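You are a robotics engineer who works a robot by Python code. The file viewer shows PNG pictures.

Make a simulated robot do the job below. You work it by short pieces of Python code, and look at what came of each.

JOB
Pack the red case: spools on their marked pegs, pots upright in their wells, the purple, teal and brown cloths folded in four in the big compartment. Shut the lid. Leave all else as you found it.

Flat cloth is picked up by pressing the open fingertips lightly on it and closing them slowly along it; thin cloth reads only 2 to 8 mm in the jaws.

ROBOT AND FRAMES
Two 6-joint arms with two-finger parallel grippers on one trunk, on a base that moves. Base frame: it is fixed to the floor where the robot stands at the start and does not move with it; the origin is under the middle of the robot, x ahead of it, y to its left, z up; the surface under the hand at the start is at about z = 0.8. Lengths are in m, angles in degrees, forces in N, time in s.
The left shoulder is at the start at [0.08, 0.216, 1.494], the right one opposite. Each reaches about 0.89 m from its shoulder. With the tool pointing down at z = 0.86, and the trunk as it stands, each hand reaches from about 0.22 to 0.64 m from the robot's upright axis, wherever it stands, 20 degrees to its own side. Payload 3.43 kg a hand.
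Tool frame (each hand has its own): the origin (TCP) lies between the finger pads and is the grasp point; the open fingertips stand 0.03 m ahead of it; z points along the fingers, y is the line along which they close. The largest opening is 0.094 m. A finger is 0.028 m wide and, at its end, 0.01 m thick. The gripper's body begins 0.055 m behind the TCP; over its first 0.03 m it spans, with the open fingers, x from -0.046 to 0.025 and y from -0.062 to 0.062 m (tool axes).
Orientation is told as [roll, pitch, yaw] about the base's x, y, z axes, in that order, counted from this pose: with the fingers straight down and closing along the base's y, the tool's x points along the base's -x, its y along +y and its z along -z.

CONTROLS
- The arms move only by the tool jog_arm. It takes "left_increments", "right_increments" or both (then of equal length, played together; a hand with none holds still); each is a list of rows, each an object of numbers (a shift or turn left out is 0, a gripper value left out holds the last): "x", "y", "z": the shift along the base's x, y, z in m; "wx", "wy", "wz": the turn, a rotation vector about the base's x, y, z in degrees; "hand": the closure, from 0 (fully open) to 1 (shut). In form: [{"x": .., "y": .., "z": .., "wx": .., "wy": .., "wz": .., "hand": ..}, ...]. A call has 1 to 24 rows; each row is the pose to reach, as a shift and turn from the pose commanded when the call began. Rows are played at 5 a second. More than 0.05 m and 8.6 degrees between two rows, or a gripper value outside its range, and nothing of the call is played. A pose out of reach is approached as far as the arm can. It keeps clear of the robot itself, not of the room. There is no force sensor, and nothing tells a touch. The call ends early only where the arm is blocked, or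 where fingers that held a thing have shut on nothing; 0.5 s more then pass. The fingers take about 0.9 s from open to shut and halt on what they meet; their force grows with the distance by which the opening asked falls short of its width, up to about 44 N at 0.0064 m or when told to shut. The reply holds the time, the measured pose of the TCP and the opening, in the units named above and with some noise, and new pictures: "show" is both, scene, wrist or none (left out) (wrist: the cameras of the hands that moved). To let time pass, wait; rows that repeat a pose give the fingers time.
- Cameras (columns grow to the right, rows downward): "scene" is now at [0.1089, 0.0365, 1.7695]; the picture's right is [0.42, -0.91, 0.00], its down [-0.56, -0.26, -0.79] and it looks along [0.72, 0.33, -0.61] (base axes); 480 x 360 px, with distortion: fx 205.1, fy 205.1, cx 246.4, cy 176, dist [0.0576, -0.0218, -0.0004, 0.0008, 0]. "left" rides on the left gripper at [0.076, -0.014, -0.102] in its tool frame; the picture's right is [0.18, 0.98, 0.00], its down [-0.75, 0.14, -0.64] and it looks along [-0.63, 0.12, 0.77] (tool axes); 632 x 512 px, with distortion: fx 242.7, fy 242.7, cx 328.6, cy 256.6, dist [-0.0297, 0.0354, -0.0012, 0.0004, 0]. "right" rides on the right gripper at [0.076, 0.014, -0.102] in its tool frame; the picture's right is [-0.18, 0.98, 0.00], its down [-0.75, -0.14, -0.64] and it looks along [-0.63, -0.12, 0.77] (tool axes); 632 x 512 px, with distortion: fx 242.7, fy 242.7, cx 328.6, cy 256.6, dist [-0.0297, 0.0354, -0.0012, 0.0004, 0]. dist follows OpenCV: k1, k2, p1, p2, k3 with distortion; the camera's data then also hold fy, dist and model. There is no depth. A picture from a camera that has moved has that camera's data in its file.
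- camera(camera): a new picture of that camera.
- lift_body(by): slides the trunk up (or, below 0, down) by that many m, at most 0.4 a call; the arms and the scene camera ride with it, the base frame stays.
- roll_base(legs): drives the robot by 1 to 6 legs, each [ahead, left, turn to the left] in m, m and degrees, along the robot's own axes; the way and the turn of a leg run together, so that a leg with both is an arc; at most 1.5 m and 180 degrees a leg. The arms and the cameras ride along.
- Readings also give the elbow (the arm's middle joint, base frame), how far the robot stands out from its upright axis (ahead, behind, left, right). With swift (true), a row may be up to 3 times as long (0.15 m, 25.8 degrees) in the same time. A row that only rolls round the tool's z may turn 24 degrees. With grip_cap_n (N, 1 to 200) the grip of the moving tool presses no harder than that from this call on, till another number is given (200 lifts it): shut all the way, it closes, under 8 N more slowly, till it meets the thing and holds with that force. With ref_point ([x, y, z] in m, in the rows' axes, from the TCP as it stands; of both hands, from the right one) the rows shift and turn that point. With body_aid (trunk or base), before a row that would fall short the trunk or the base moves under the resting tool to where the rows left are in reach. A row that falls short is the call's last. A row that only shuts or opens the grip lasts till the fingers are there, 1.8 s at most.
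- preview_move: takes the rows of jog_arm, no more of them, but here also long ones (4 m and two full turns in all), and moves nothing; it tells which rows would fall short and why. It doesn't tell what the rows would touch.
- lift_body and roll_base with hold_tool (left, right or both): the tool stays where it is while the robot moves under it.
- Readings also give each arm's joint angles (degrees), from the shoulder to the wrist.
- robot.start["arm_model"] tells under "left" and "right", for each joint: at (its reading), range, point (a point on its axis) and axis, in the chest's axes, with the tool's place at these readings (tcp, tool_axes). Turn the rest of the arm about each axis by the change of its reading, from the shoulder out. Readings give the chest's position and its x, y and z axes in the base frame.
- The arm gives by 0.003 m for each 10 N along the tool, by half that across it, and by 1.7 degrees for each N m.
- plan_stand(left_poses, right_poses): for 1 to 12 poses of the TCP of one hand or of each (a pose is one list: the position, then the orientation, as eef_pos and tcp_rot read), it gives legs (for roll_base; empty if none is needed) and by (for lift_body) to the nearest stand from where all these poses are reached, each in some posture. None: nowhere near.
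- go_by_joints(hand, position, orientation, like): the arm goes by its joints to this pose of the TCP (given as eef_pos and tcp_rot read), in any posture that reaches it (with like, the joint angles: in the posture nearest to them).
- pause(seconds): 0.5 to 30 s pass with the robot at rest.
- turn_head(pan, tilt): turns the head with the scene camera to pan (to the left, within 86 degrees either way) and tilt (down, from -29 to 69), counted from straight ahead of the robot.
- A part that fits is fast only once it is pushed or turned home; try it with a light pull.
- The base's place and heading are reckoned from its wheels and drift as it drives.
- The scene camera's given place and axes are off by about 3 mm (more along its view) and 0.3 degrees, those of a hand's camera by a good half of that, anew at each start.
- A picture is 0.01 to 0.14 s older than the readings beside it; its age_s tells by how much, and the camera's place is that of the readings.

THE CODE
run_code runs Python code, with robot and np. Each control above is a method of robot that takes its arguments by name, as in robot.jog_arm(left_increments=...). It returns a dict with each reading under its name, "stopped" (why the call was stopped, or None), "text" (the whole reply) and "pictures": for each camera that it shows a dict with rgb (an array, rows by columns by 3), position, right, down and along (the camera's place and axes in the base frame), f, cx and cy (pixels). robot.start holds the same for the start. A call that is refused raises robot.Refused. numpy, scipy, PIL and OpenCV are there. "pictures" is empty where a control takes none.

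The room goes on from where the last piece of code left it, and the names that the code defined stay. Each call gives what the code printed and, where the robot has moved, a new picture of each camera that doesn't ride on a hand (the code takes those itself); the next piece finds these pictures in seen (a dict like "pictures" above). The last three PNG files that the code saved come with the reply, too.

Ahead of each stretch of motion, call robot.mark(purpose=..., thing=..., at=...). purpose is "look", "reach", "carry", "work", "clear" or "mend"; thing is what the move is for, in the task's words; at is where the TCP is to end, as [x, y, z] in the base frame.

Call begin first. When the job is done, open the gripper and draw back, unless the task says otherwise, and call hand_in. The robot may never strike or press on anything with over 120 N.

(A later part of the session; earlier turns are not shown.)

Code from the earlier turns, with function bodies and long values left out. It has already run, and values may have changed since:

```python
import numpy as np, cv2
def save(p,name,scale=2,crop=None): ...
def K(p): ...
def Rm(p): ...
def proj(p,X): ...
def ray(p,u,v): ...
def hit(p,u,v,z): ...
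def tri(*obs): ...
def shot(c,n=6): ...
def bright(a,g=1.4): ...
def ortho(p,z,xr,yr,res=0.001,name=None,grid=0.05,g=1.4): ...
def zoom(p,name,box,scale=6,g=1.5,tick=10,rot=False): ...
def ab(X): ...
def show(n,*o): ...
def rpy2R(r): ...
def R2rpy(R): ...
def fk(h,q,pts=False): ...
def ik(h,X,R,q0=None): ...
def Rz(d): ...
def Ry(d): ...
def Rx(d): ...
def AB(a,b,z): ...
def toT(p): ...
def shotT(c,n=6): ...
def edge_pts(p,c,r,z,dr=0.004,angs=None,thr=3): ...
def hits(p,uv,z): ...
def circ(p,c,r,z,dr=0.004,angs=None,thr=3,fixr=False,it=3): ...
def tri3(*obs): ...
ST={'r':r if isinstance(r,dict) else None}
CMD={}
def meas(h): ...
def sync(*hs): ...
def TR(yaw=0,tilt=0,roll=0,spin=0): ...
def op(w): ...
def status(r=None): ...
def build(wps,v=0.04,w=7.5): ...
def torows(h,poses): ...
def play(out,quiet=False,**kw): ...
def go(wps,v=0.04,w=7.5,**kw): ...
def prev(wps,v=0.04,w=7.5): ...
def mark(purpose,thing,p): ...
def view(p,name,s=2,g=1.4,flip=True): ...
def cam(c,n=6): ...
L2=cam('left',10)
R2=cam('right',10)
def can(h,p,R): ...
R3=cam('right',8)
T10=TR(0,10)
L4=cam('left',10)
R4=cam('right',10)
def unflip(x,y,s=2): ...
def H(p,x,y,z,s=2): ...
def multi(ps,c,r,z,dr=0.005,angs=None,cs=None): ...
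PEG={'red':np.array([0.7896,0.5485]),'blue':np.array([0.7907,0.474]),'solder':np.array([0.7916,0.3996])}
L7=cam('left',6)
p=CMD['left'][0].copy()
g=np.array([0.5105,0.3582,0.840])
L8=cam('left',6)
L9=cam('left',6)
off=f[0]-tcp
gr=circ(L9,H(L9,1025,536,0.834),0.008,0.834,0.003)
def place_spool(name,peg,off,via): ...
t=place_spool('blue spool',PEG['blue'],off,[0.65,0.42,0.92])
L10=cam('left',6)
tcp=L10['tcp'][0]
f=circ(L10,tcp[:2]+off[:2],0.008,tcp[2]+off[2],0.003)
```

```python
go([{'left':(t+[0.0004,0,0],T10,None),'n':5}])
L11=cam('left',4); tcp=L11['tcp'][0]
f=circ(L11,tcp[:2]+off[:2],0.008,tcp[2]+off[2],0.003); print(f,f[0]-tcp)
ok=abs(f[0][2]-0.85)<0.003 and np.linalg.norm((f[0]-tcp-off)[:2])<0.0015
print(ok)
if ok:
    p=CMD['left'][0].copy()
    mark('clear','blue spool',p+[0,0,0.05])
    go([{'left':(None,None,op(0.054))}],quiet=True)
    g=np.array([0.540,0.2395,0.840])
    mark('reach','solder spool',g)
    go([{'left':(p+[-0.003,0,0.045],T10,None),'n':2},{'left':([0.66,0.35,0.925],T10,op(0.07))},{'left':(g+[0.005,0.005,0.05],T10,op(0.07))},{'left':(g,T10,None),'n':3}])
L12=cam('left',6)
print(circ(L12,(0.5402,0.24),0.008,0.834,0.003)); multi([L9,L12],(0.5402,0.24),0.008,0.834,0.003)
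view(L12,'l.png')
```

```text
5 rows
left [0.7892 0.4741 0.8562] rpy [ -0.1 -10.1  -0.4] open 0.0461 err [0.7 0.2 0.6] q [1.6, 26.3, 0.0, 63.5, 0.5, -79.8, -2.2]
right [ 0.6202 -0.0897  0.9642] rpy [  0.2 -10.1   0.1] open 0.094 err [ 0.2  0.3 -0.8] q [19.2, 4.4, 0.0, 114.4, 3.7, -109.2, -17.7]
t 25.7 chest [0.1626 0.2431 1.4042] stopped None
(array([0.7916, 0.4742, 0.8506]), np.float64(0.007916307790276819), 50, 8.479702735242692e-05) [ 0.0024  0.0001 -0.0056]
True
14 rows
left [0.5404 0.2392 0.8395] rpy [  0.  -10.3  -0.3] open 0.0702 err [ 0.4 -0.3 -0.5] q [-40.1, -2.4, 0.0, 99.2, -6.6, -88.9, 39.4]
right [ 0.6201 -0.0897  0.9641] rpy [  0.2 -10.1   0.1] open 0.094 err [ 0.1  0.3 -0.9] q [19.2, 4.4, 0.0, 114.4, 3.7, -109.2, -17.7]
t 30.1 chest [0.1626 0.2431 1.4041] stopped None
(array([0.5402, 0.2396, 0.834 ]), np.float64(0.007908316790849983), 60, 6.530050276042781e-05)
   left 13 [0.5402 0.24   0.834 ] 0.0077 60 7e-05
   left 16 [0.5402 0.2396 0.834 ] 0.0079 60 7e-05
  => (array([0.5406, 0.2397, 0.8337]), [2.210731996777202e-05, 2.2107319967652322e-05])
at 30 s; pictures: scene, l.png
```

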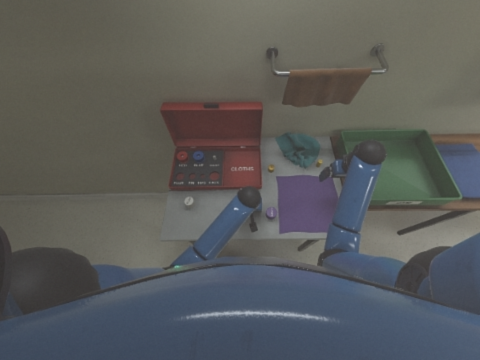

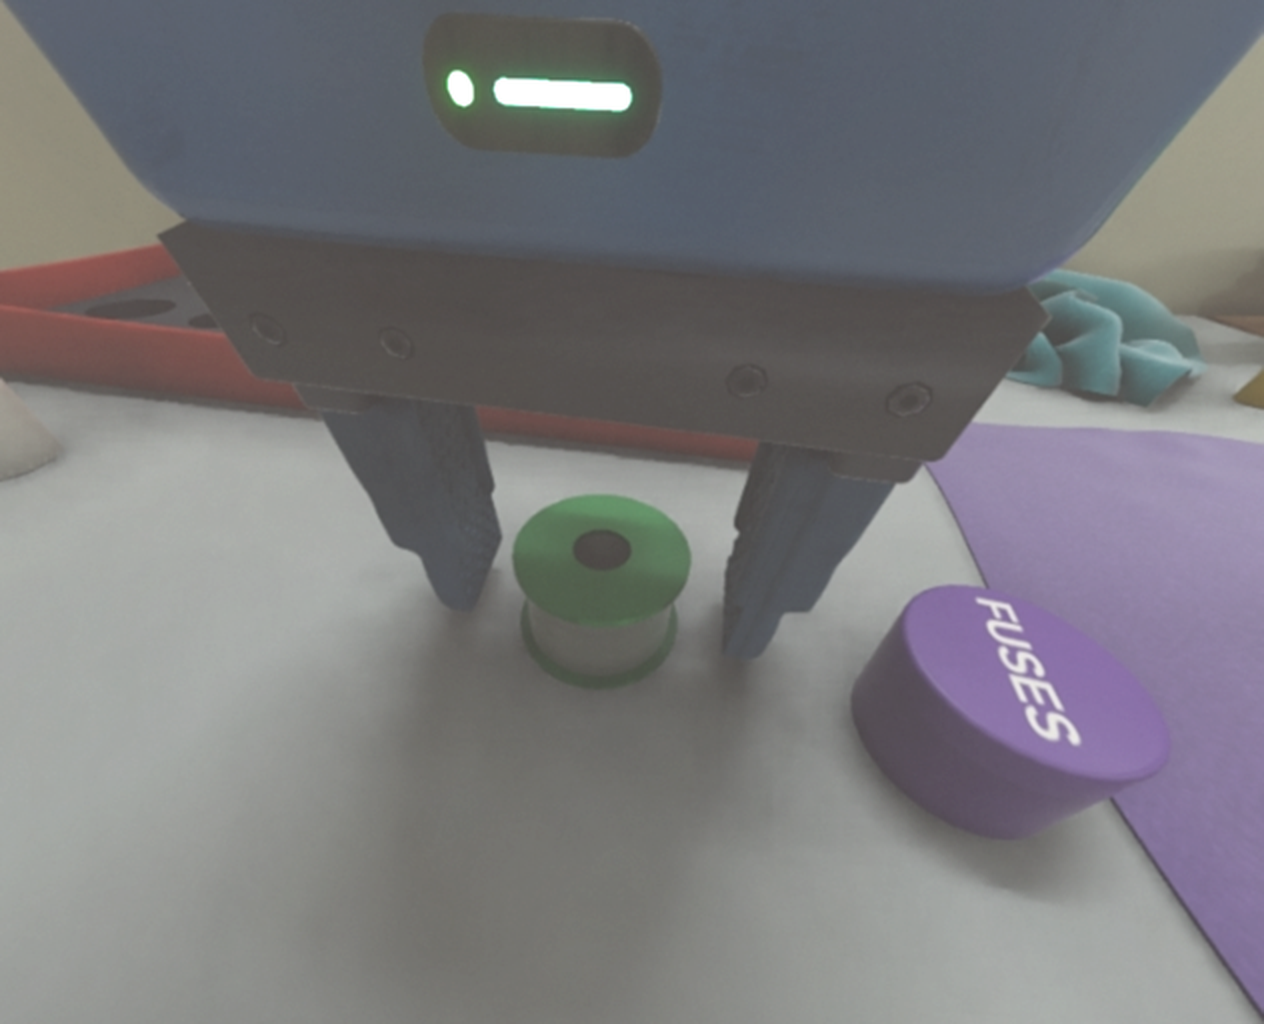

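```python
go([{'left':(None,None,1.0)}],quiet=True)
L13=cam('left',6); tcp=L13['tcp'][0]
f=circ(L13,(0.5402,0.2396),0.008,0.834,0.003); off=f[0]-tcp; print(f,off,ST['r']['left_opening'])
t=place_spool('solder spool',np.array([0.7922,0.3997]),off,[0.66,0.32,0.92])
L14=cam('left',6); tcp=L14['tcp'][0]
f=circ(L14,tcp[:2]+off[:2],0.008,tcp[2]+off[2],0.003); print(f,f[0]-tcp)
e=np.array([0.7922,0.3997])-f[0][:2]; print('e',e)
if np.linalg.norm(e)<0.002:
    go([{'left':(t+np.r_[e,0],T10,None),'n':5}])
L15=cam('left',6); tcp=L15['tcp'][0]
f=circ(L15,tcp[:2]+off[:2],0.008,tcp[2]+off[2],0.003); print(f,f[0]-tcp)
view(L15,'l.png')
print('fuses');multi([L12,R2,R3],H(L12,1035,680,0.838),0.022,0.838,0.004)
```

```text
(array([0.541 , 0.2391, 0.834 ]), np.float64(0.007963027157802036), 60, 6.795080174909224e-05) [ 0.0004 -0.0001 -0.0057] 0.0467
11 rows
left [0.792  0.4003 0.8845] rpy [-0.1 -9.7  0.1] open 0.0467 err [0.3 0.5 0.8] q [-6.6, 27.2, 0.0, 67.3, -1.0, -84.9, 6.6]
right [ 0.6205 -0.0897  0.9639] rpy [  0.2 -10.1   0.1] open 0.094 err [ 0.5  0.3 -1.1] q [19.2, 4.4, 0.0, 114.4, 3.7, -109.2, -17.7]
t 35.1 chest [0.1632 0.2432 1.4041] stopped None
(array([0.7924, 0.4005, 0.8788]), np.float64(0.007906361675420323), 29, 6.915215034496505e-05) [ 0.0004  0.0003 -0.0057]
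e [-0.0002 -0.0008]
5 rows
left [0.7917 0.3998 0.8567] rpy [-0.1 -9.7  0.1] open 0.0467 err [0.2 0.9 1. ] q [-6.6, 27.7, 0.0, 61.5, -1.0, -79.6, 6.7]
right [ 0.6203 -0.0897  0.9641] rpy [  0.2 -10.1   0.1] open 0.094 err [ 0.3  0.3 -0.9] q [19.2, 4.4, 0.0, 114.4, 3.7, -109.2, -17.7]
t 36.3 chest [0.163  0.2432 1.4041] stopped None
(array([0.7923, 0.4003, 0.851 ]), np.float64(0.007806270704616902), 32, 0.0001290956640277942) [ 0.0006  0.0004 -0.0057]
fuses
   left 16 [0.5207 0.1458 0.838 ] 0.022 44 0.00017
   right 1 [0.5201 0.1475 0.838 ] 0.0217 60 0.00015
   right 4 [0.5203 0.1486 0.838 ] 0.0216 60 0.00013
  => (array([0.5201, 0.1476, 0.8383]), [0.0011125713203975287, 7.176605972251463e-05, 0.0010579942284294672])
at 36 s; pictures: scene, l.png
```

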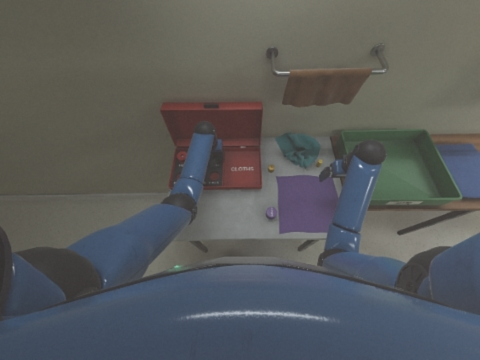

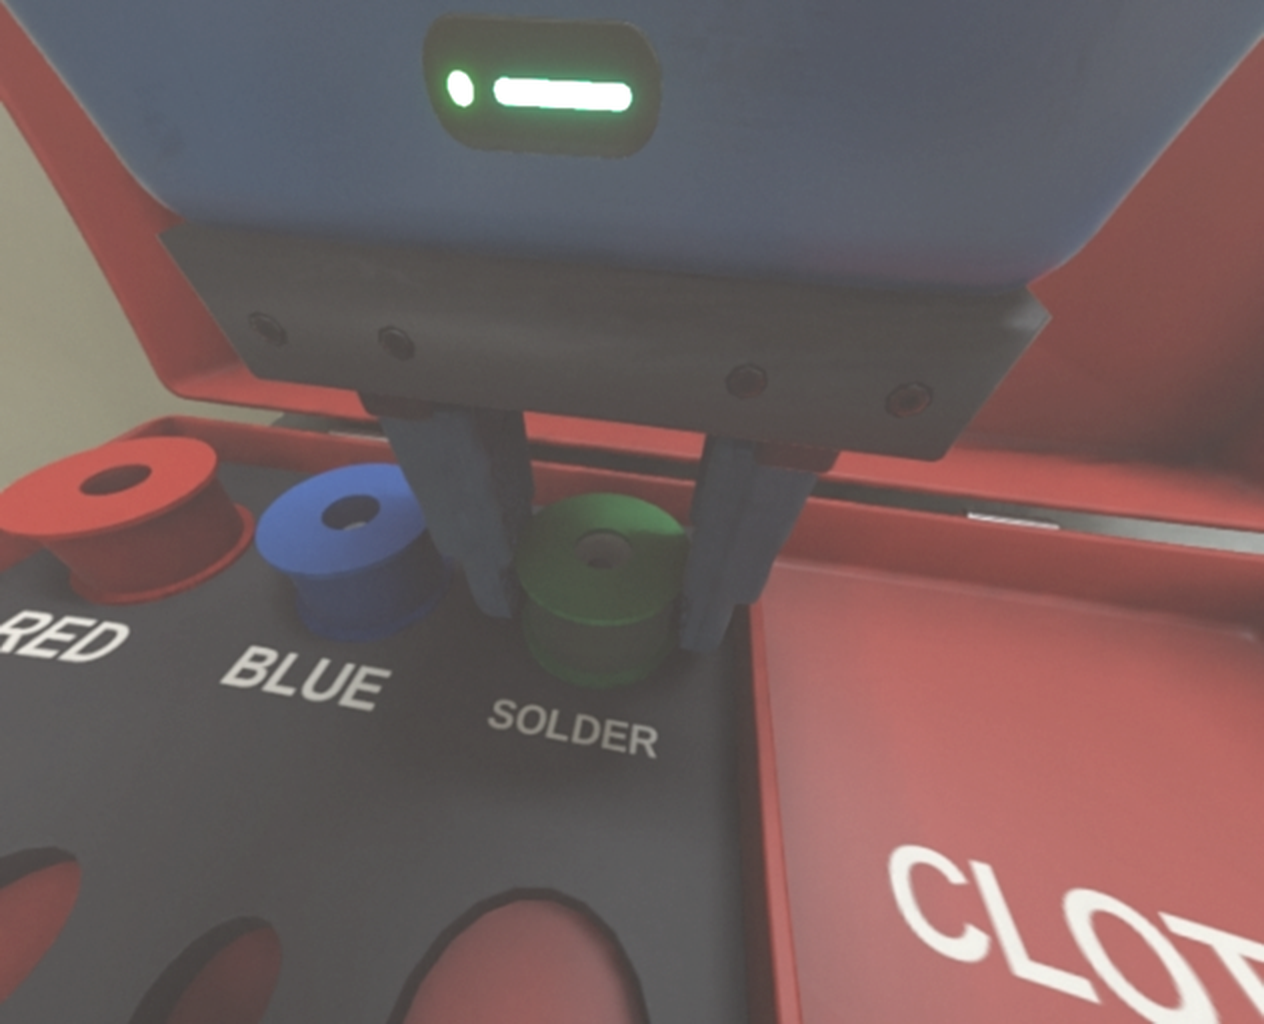

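```python
p=CMD['left'][0].copy()
mark('clear','solder spool',p+[0,0,0.05])
go([{'left':(None,None,op(0.054))}],quiet=True)
g=np.array([0.567,0.491,0.852])
mark('reach','FLUX pot',g)
go([{'left':(p+[-0.003,0,0.045],T10,None),'n':2},{'left':([0.68,0.45,0.925],T10,op(0.06))},{'left':(g+[0.005,-0.002,0.045],T10,op(0.06))},{'left':(g,T10,None),'n':3}])
L16=cam('left',6)
multi([L2,L4,L16],(0.5698,0.4909),0.0187,0.841,0.003)
view(L16,'l.png')
```

```text
12 rows
left [0.5669 0.4913 0.8526] rpy [-0.1 -9.9  0.1] open 0.0586 err [-0.1  0.3  0.6] q [6.3, -10.3, 0.0, 109.4, 1.2, -89.3, -6.2]
right [ 0.6203 -0.0898  0.964 ] rpy [  0.2 -10.1   0.1] open 0.094 err [ 0.3  0.2 -1. ] q [19.2, 4.4, 0.0, 114.4, 3.7, -109.2, -17.8]
t 39.9 chest [0.163  0.2431 1.4041] stopped None
   left 0 [0.5699 0.4908 0.841 ] 0.0186 60 5e-05
   left 6 [0.5696 0.4909 0.841 ] 0.0188 60 8e-05
   left 20 [0.5691 0.4911 0.841 ] 0.0189 60 0.00022
  => (array([0.5697, 0.491 , 0.8408]), [0.00035177032023767487, 3.844155751691967e-05, 0.00038965292348821026])
at 40 s; pictures: scene, l.png
```

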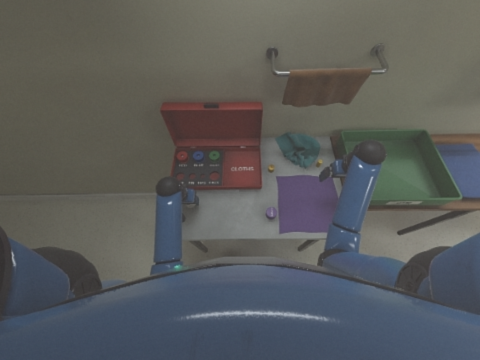

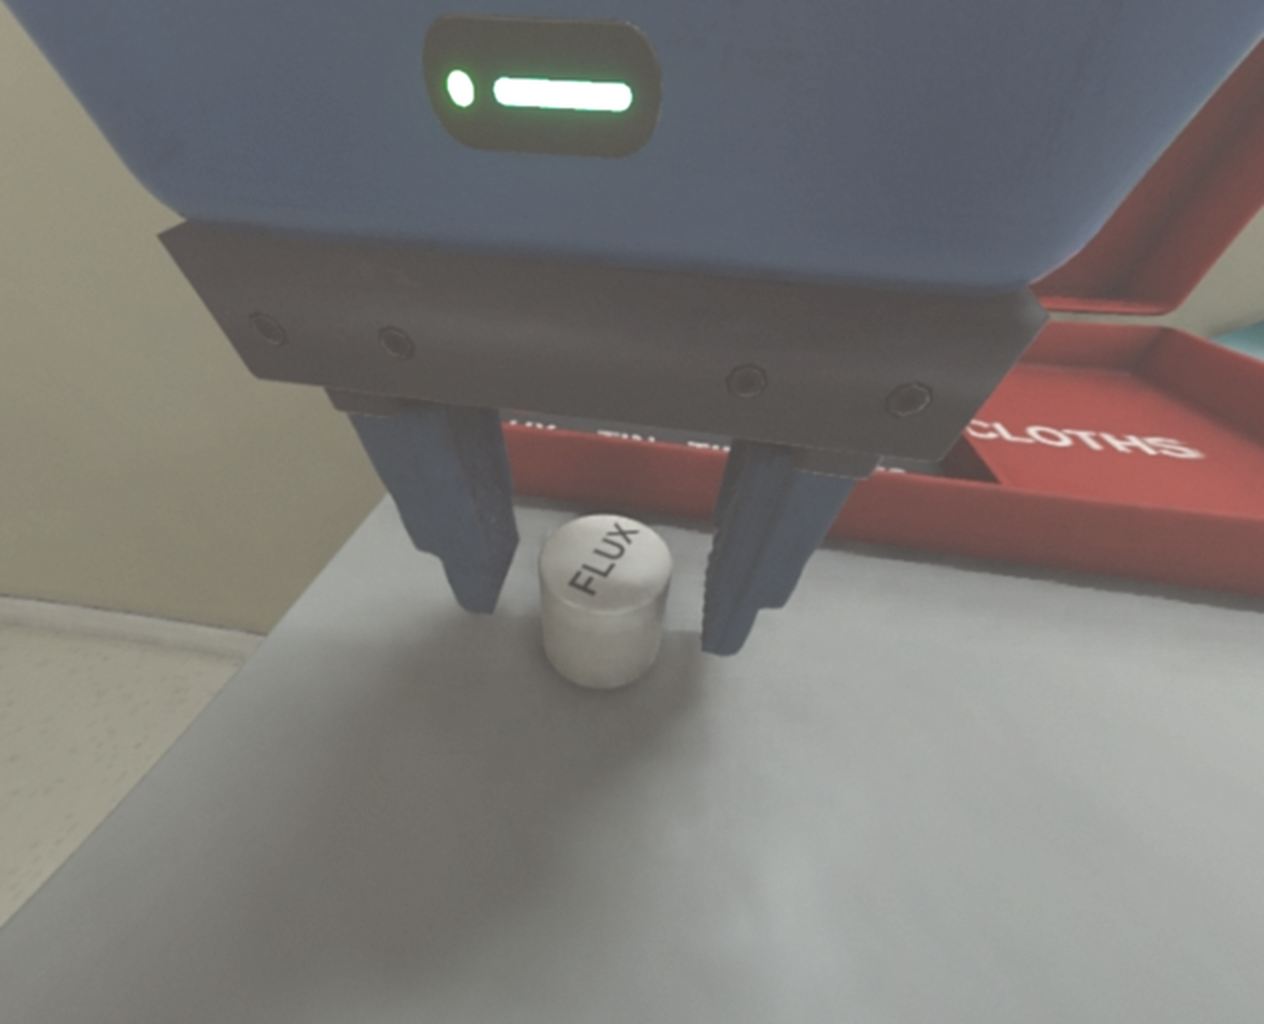

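```python
go([{'left':(None,None,1.0)}],quiet=True)
L17=cam('left',8); tcp=L17['tcp'][0]
FR=np.r_[np.arange(-50,51,4),np.arange(130,231,4)]
f=circ(L17,(0.5695,0.491),0.0187,0.841,0.002,angs=FR); off=f[0]-tcp; print(f,off,ST['r']['left_opening'])
WELL={'flux':np.array([0.6975,0.553]),'tin':np.array([0.6982,0.4984]),'tips':np.array([0.6988,0.4514]),'fuses':np.array([0.6994,0.3968])}
WR={'flux':0.020,'tin':0.0155,'tips':0.0105,'fuses':0.0234}
sync('left'); p=CMD['left'][0]
t=np.r_[WELL['flux']-off[:2],p[2]+0.0035]
mark('carry','FLUX pot',t)
go([{'left':(p+[0.008,0.003,0.045],T10,None)},{'left':([0.64,0.53,0.915],T10,None)},{'left':(t+[0,0,0.04],T10,None),'n':2}])
L18=cam('left',10); tcp=L18['tcp'][0]; view(L18,'l.png')
f=circ(L18,tcp[:2]+off[:2],0.0187,tcp[2]+off[2],0.002,angs=FR); print(f,f[0]-tcp)
for k in WELL:
    try: print(k,circ(L18,WELL[k],WR[k],0.8197,0.002))
    except Exception as e: pass
```

```text
(array([0.5702, 0.4911, 0.841 ]), np.float64(0.018528631120559528), 50, 7.989473285670984e-05) [ 0.0033 -0.     -0.0116] 0.0368
6 rows
left [0.6938 0.5537 0.8968] rpy [ -0.1 -10.    0.1] open 0.0368 err [-0.3  0.6  0.7] q [12.7, 11.8, 0.0, 92.4, 2.3, -94.4, -12.4]
right [ 0.6199 -0.0897  0.9642] rpy [  0.2 -10.1   0.1] open 0.094 err [-0.1  0.3 -0.8] q [19.2, 4.4, 0.0, 114.4, 3.7, -109.2, -17.7]
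t 43.4 chest [0.1624 0.2432 1.4041] stopped None
(array([0.6973, 0.5539, 0.8852]), np.float64(0.018562209888580764), 50, 6.86513921366455e-05) [ 0.0035  0.0003 -0.0116]
flux (array([0.6972, 0.5528, 0.8197]), np.float64(0.0193803066072946), 15, 7.794360470486303e-05)
tin (array([0.6986, 0.4981, 0.8197]), np.float64(0.015608603412935131), 60, 7.656528566215605e-05)
tips (array([0.6991, 0.4508, 0.8197]), np.float64(0.010677553061272375), 60, 6.775063112607772e-05)
fuses (array([0.6998, 0.3955, 0.8197]), np.float64(0.023599125649355634), 60, 0.00011245429402749127)
at 43 s; pictures: scene, l.png
```

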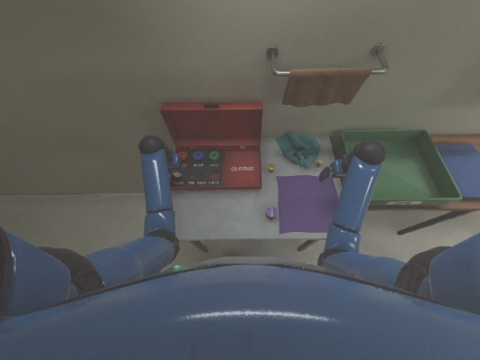

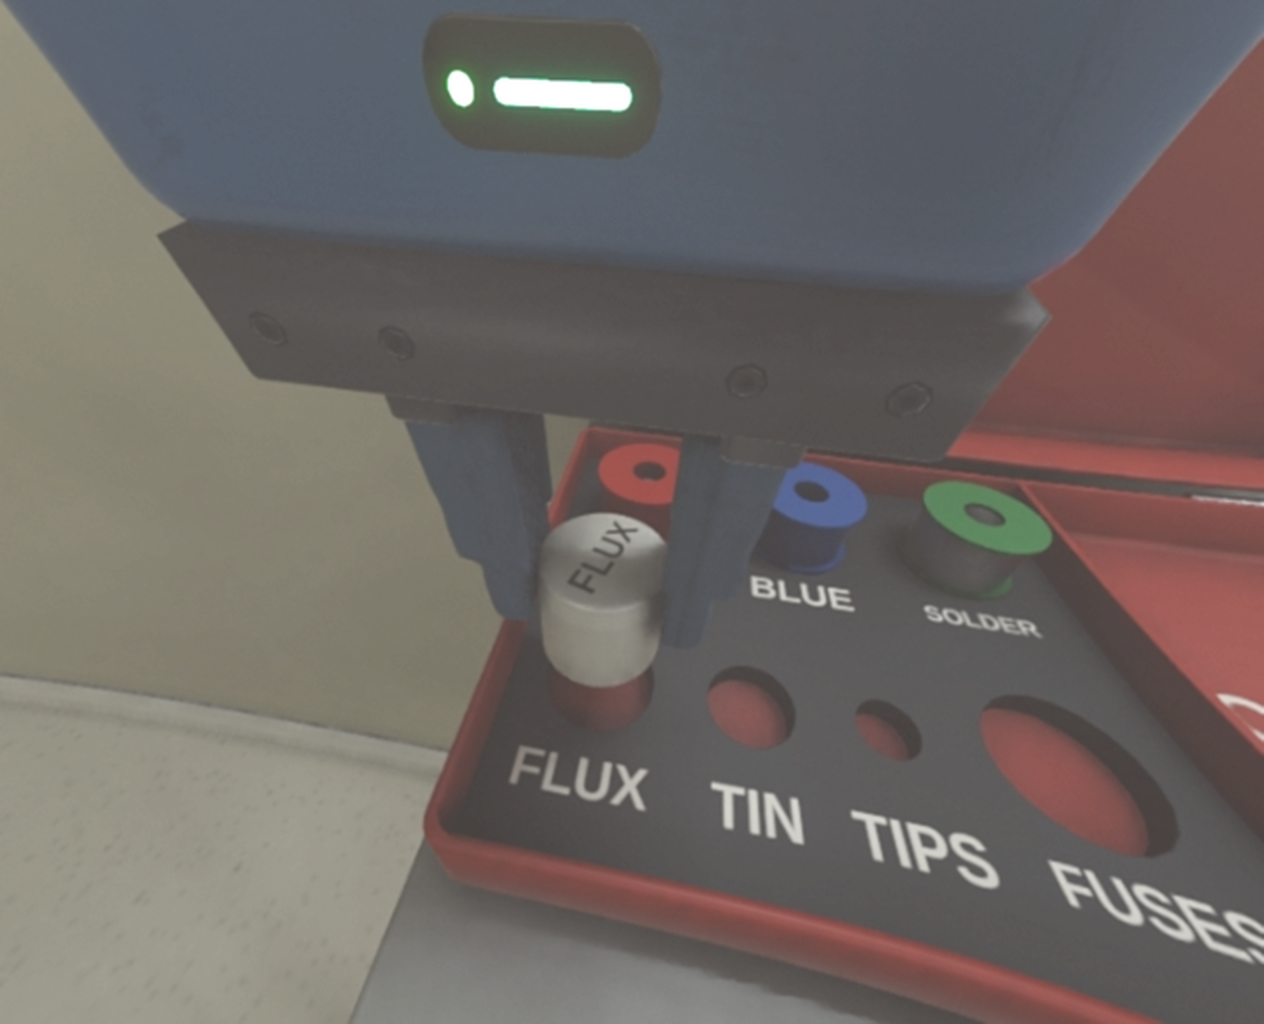

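```python
c=circ(L18,WELL['tin'],0.0155,0.8205,0.002); print(c)
for z in [0.806,0.808,0.81,0.812]:
    uv=edge_pts(L18,c[0],c[1],z,0.0025,np.arange(-60,0,3)); X=hits(L18,uv,z)[:,:2]; print(z,len(X),np.median(np.linalg.norm(X-c[0][:2],axis=1)))
```

```text
(array([0.6981, 0.4983, 0.8205]), np.float64(0.01553627545151871), 60, 7.668512503631025e-05)
0.806 20 0.017035860282296148
0.808 20 0.016536409199253903
0.81 20 0.015163090634692587
0.812 20 0.014038347994550216
at 43 s; pictures: none, as the robot has not moved
```

```python
sync('left'); p=CMD['left'][0]
t=np.r_[p[:2]+[0.0001,-0.0008],0.858]
go([{'left':(t+[0,0,0.016],T10,None),'n':2},{'left':(t,T10,None),'n':4}])
L19=cam('left',6); tcp=L19['tcp'][0]; view(L19,'l.png')
f=circ(L19,tcp[:2]+off[:2],0.0187,tcp[2]+off[2],0.002,angs=FR); print(f,f[0]-tcp)
print(can('left',[0.517,0.146,0.852],T10),can('left',[0.73,0.135,0.85],T10),can('right',[0.755,-0.09,0.855],T10),can('right',[0.695,0.45,0.86],T10),can('right',[0.695,0.45,0.86],TR(30,25)),sep='\n')
zoom(R4,'r.png',(310,200,380,265),12);zoom(R4,'r2.png',(490,155,570,225),12)
```

```text
6 rows
left [0.6942 0.5527 0.8585] rpy [ -0.1 -10.    0.1] open 0.0368 err [ 0.2 -0.1  0.5] q [12.6, 11.4, 0.0, 86.0, 2.3, -87.7, -12.5]
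right [ 0.62   -0.0898  0.9642] rpy [  0.2 -10.1   0.1] open 0.094 err [-0.   0.2 -0.8] q [19.2, 4.4, 0.0, 114.4, 3.7, -109.2, -17.8]
t 44.9 chest [0.1623 0.243  1.4042] stopped None
(array([0.6967, 0.5528, 0.8469]), np.float64(0.019238280061355507), 52, 8.594775864378262e-05) [ 0.0026  0.     -0.0116]
every row is in reach
every row is in reach
every row is in reach
every row is in reach
every row is in reach
at 45 s; pictures: scene, l.png, r.png, r2.png
```

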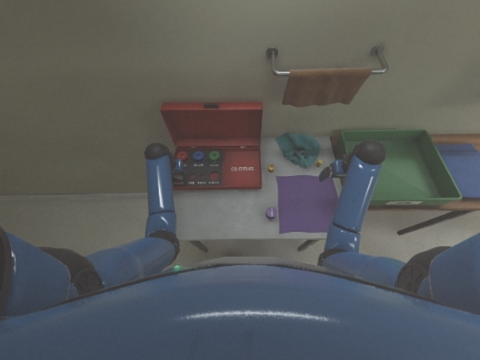

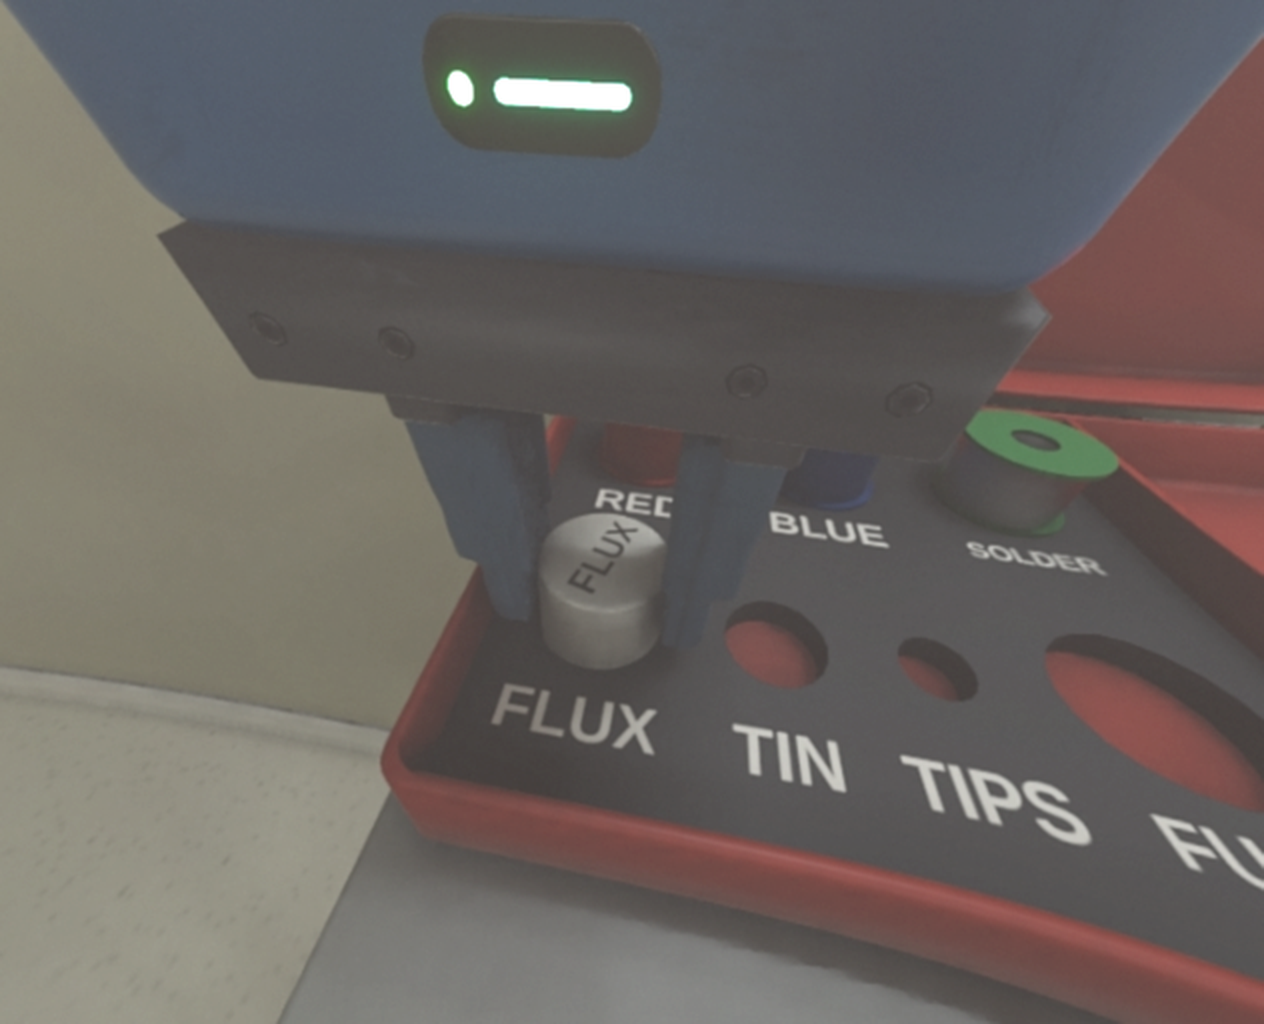

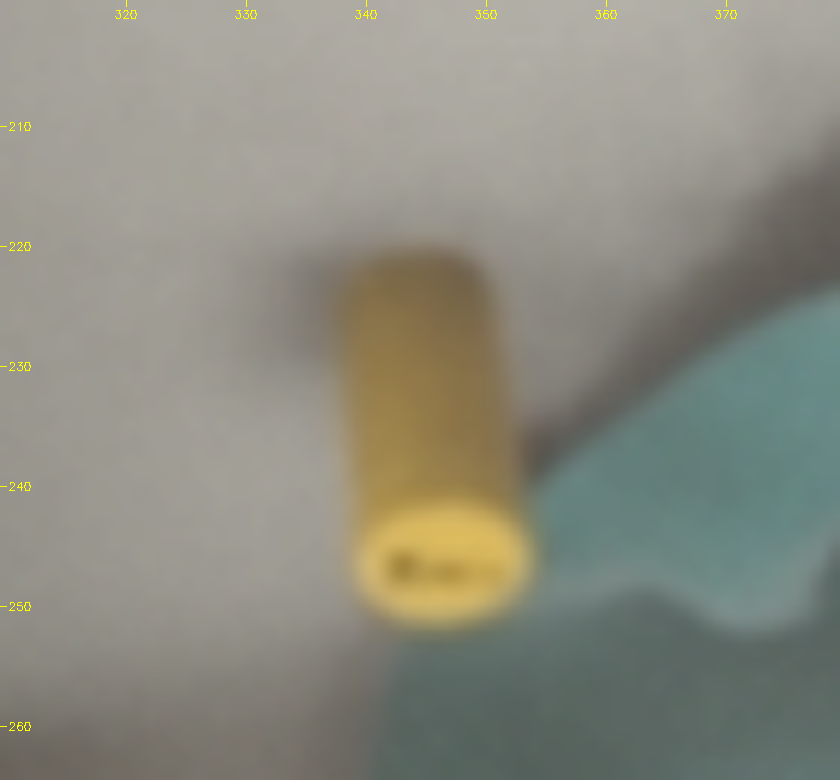

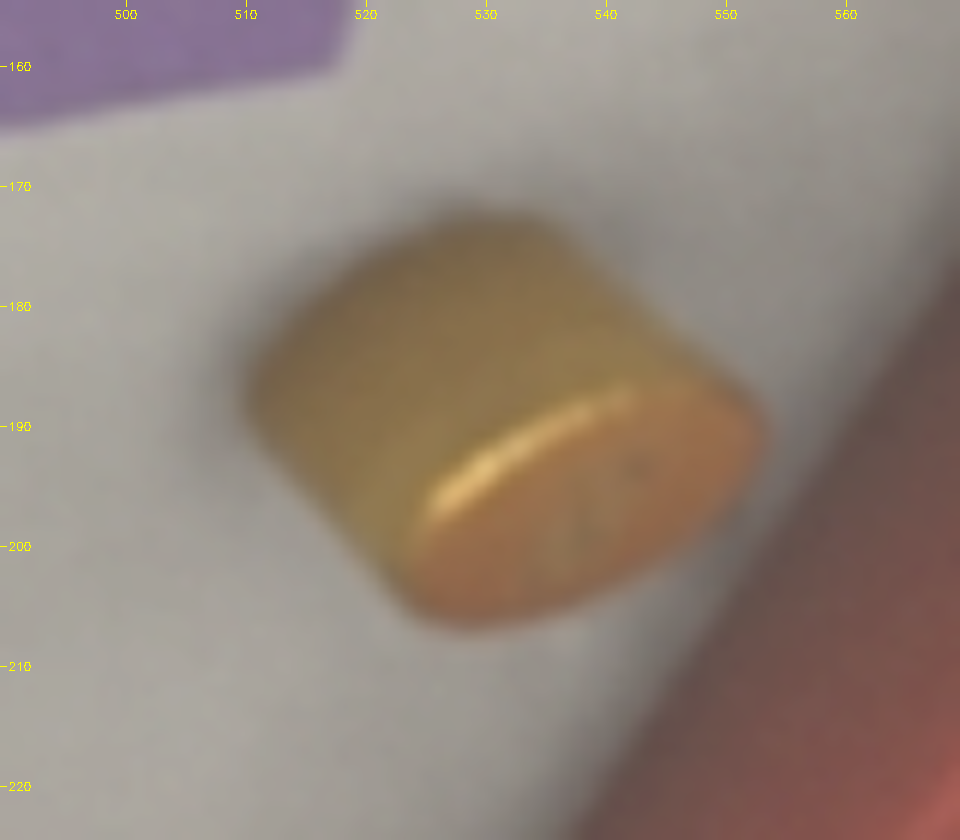

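```python
print('tin base',circ(R4,hit(R4,524,183,0.803),0.014,0.803,0.003,angs=np.arange(150,300,4),fixr=True))
for z in [0.825,0.83,0.835]: print(hit(R4,537.5,196.5,z))
print('tips base',circ(R4,hit(R4,344.5,225,0.803),0.009,0.803,0.003,angs=np.arange(110,250,4),fixr=True)); multi([R2,R3,R4],(0.756,-0.09),0.009,0.845,0.004)
p=CMD['left'][0].copy()
mark('clear','FLUX pot',p+[0,0,0.05])
go([{'left':(None,None,op(0.043))}],quiet=True)
g=np.array([0.722,0.133,0.895])
mark('reach','TIN pot',g-[0,0,0.045])
go([{'left':(p+[0,-0.003,0.04],T10,None),'n':2},{'left':([0.70,0.35,0.925],T10,op(0.046))},{'left':(g+[-0.002,0.02,0.012],T10,op(0.046))},{'left':(g,T10,None),'n':1}])
L20=cam('left',10); view(L20,'l.png')
```

```text
tin base (array([0.7344, 0.1344, 0.803 ]), 0.014, 38, 7.12669100722688e-05)
[0.7398 0.1405 0.825 ]
[0.7351 0.1357 0.83  ]
[0.7304 0.1309 0.835 ]
tips base (array([ 0.7567, -0.0878,  0.803 ]), 0.009, 35, 1.566522264889042e-06)
   right 1 [ 0.7574 -0.0867  0.845 ] 0.0091 60 4e-05
   right 4 [ 0.7573 -0.0857  0.845 ] 0.0091 60 0.00012
   right 7 [ 0.7551 -0.0879  0.845 ] 0.0093 60 1e-05
  => (array([ 0.7582, -0.0882,  0.8434]), [0.00041753058865973657, 0.0005588136542241914, 0.0008690460086414322])
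14 rows
left [0.7218 0.1327 0.8949] rpy [ -0.1 -10.    0.2] open 0.0458 err [-0.2 -0.3 -0.1] q [-36.4, 33.8, 0.0, 58.0, -5.9, -83.8, 36.7]
right [ 0.6201 -0.0896  0.9642] rpy [  0.2 -10.1   0.1] open 0.094 err [ 0.1  0.4 -0.8] q [19.2, 4.4, 0.0, 114.4, 3.7, -109.2, -17.8]
t 49.1 chest [0.1626 0.2434 1.4041] stopped None
at 49 s; pictures: scene, l.png
```

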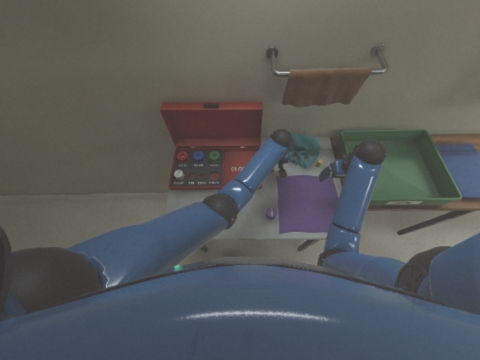

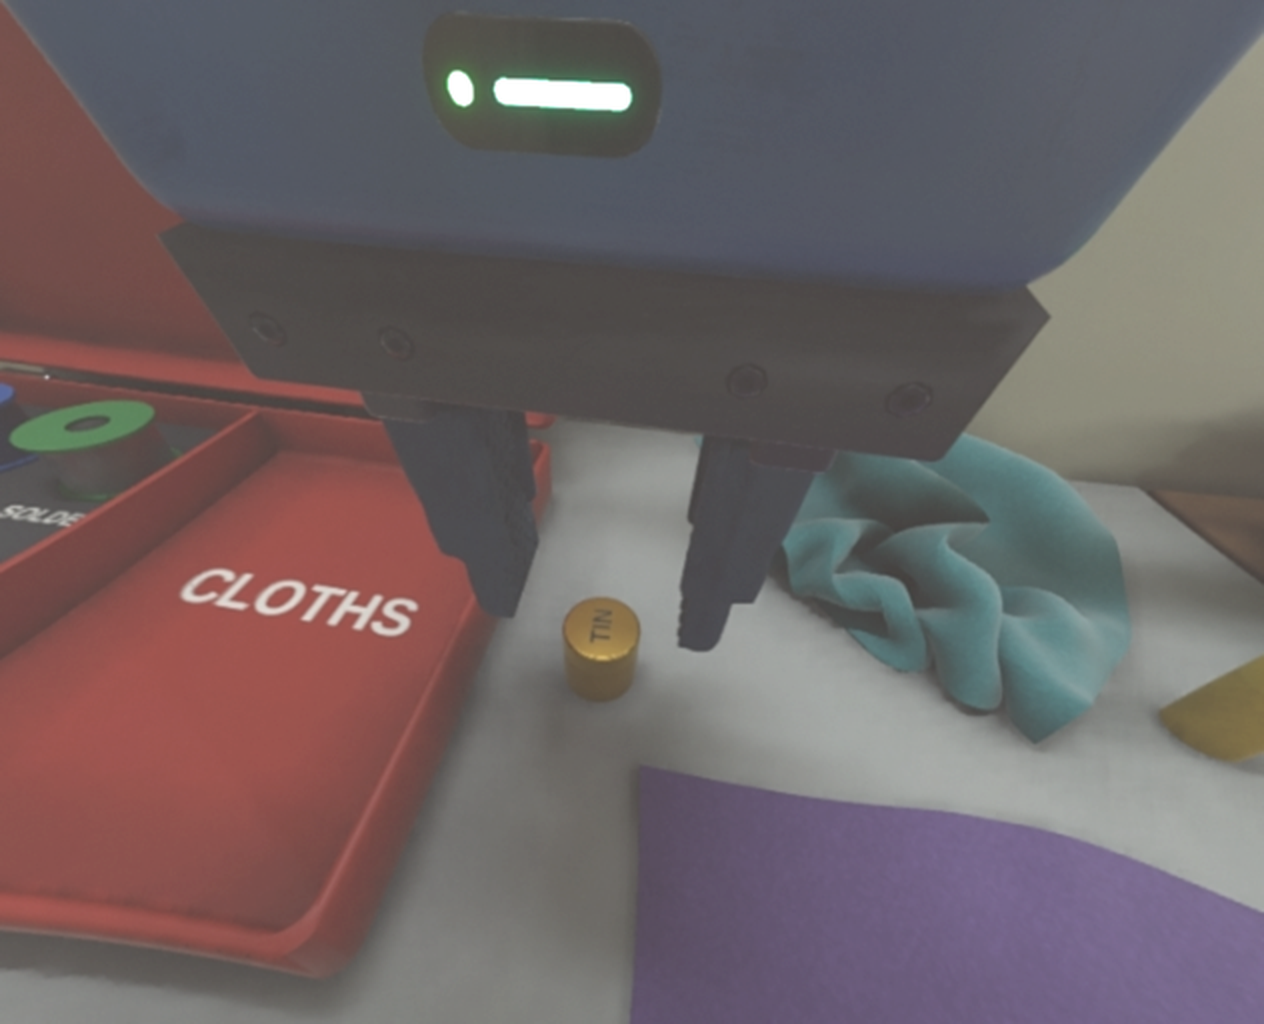

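```python
c=circ(L20,H(L20,602,628,0.832),0.014,0.832,0.002); print(c)
cb=circ(L20,c[0],0.014,0.804,0.002,angs=np.arange(120,240,4),fixr=True); print(cb)
sync('left')
g=np.array([c[0][0]-0.004,c[0][1],0.849])
go([{'left':(g+[0,0,0.02],T10,None),'n':1.5},{'left':(g,T10,None),'n':2.5}],quiet=True)
L21=cam('left',6); multi([L20,L21],c[0],0.014,0.832,0.002)
go([{'left':(None,None,1.0)}],quiet=True)
L22=cam('left',8); tcp=L22['tcp'][0]
f=circ(L22,c[0],0.014,0.832,0.002,angs=FR); off=f[0]-tcp; print(f,off,ST['r']['left_opening'])
view(L22,'l.png')
```

```text
(array([0.7385, 0.1347, 0.832 ]), np.float64(0.014323917888272442), 60, 0.00014895084504217785)
(array([0.7372, 0.1347, 0.804 ]), 0.014, 30, 9.336299610939857e-05)
   left 24 [0.7385 0.1347 0.832 ] 0.0143 60 0.00014
   left 25 [0.7384 0.134  0.832 ] 0.0145 60 0.00012
  => (array([0.739 , 0.1344, 0.8313]), [0.0003830150589053556, 0.0003830150589053102])
(array([0.7394, 0.135 , 0.832 ]), np.float64(0.013992090391285976), 51, 0.00012116912109316064) [ 0.0041  0.0003 -0.0164] 0.0278
at 52 s; pictures: scene, l.png
```

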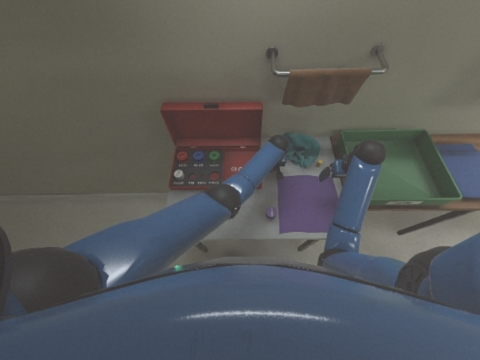

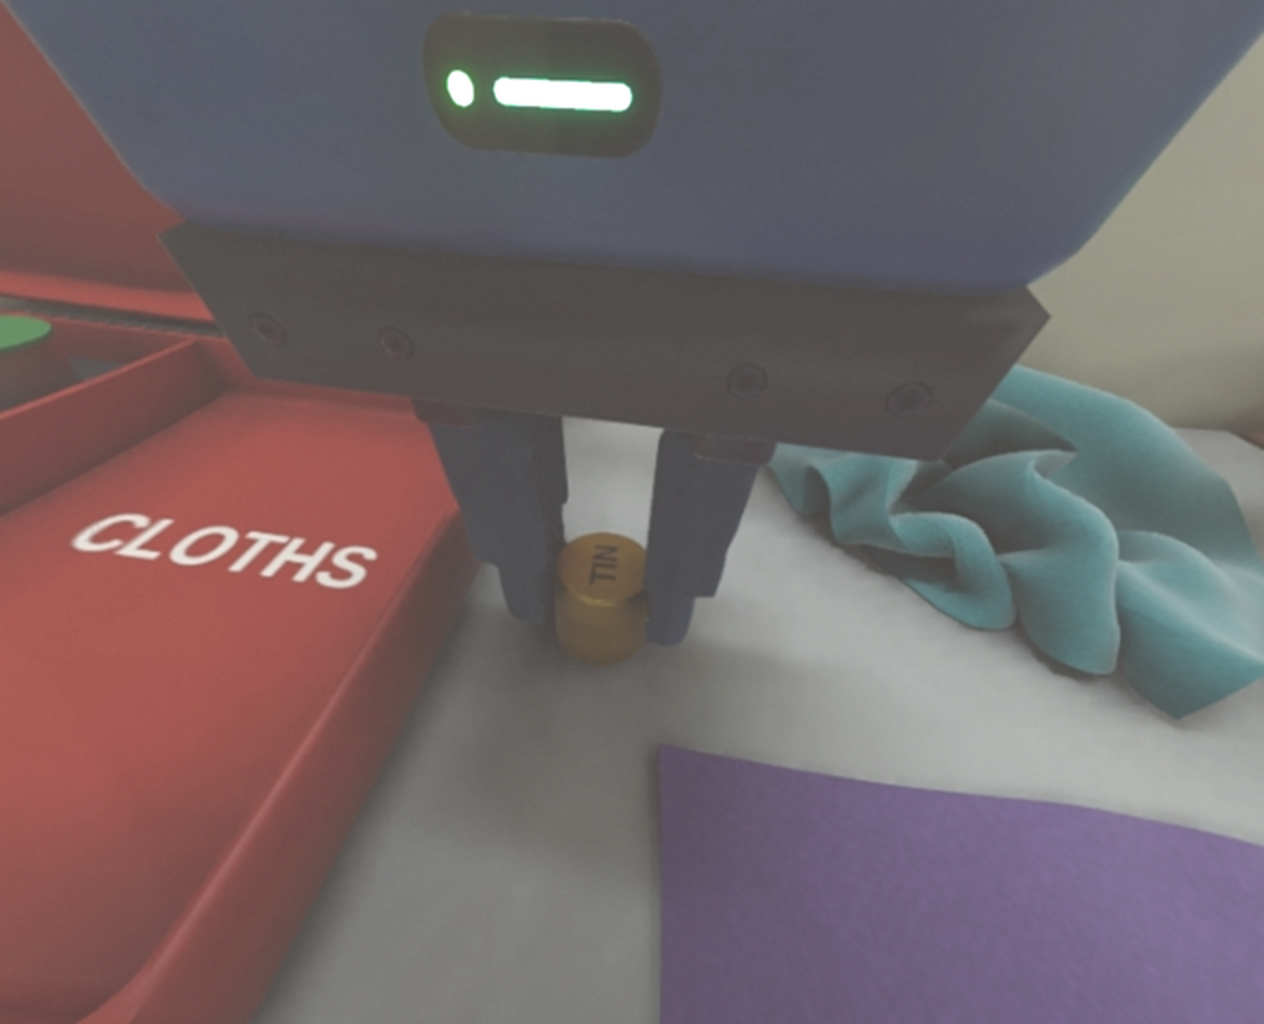

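```python
sync(); p=CMD['left'][0]; pr=CMD['right'][0]
t=np.r_[np.array([0.6981,0.4983])-off[:2],p[2]+0.0055]
mark('carry','TIN pot',t)
go([{'left':(p+[-0.004,0.004,0.05],T10,None)},{'left':([0.705,0.32,0.925],T10,None),'right':([0.69,-0.089,0.94],T10,op(0.05))},{'left':(t+[0,-0.015,0.05],T10,None),'right':([0.745,-0.088,0.905],T10,op(0.036))},{'left':(t+[0,0,0.034],T10,None),'n':1.5}])
L23=cam('left',10); tcp=L23['tcp'][0]; view(L23,'l.png')
f=circ(L23,tcp[:2]+off[:2],0.014,tcp[2]+off[2],0.002,angs=FR); print(f,f[0]-tcp)
fb=circ(L23,tcp[:2]+off[:2],0.014,tcp[2]+off[2]-0.028,0.002,angs=np.arange(120,240,4),fixr=True); print(fb,fb[0]-tcp)
for k in ['tin','tips','fuses']:
    try: print(k,circ(L23,WELL[k],WR[k],0.8205,0.002,angs=np.arange(100,260,4) if k=='tin' else None,fixr=k=='tin'))
    except Exception as e: pass
R5=cam('right',10); view(R5,'r.png')
```

```text
12 rows
left [0.6939 0.4978 0.8876] rpy [  0.3 -10.1   0. ] open 0.0278 err [-0.1 -0.2 -0.3] q [5.1, 10.1, 0.0, 93.0, 0.7, -93.0, -5.1]
right [ 0.7451 -0.0872  0.9048] rpy [-0.3 -9.8 -0.1] open 0.0348 err [ 0.1  0.8 -0.2] q [13.8, 20.6, 0.0, 81.2, 2.0, -92.2, -13.3]
t 54.8 chest [0.1629 0.2431 1.4041] stopped None
(array([0.6976, 0.4983, 0.8712]), np.float64(0.014502526449058499), 52, 9.511788895021165e-05) [ 0.0037  0.0005 -0.0164]
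(array([0.6964, 0.4987, 0.8432]), 0.014, 7, 7.102152083456742e-05) [ 0.0025  0.0009 -0.0444]
tin (array([0.6974, 0.4985, 0.8205]), 0.0155, 6, 8.29685857955554e-05)
tips (array([0.6987, 0.4513, 0.8205]), np.float64(0.010575754711180742), 60, 8.188306052100188e-05)
fuses (array([0.6993, 0.3963, 0.8205]), np.float64(0.02347949389235803), 60, 8.798113700778445e-05)
at 55 s; pictures: scene, l.png, r.png
```

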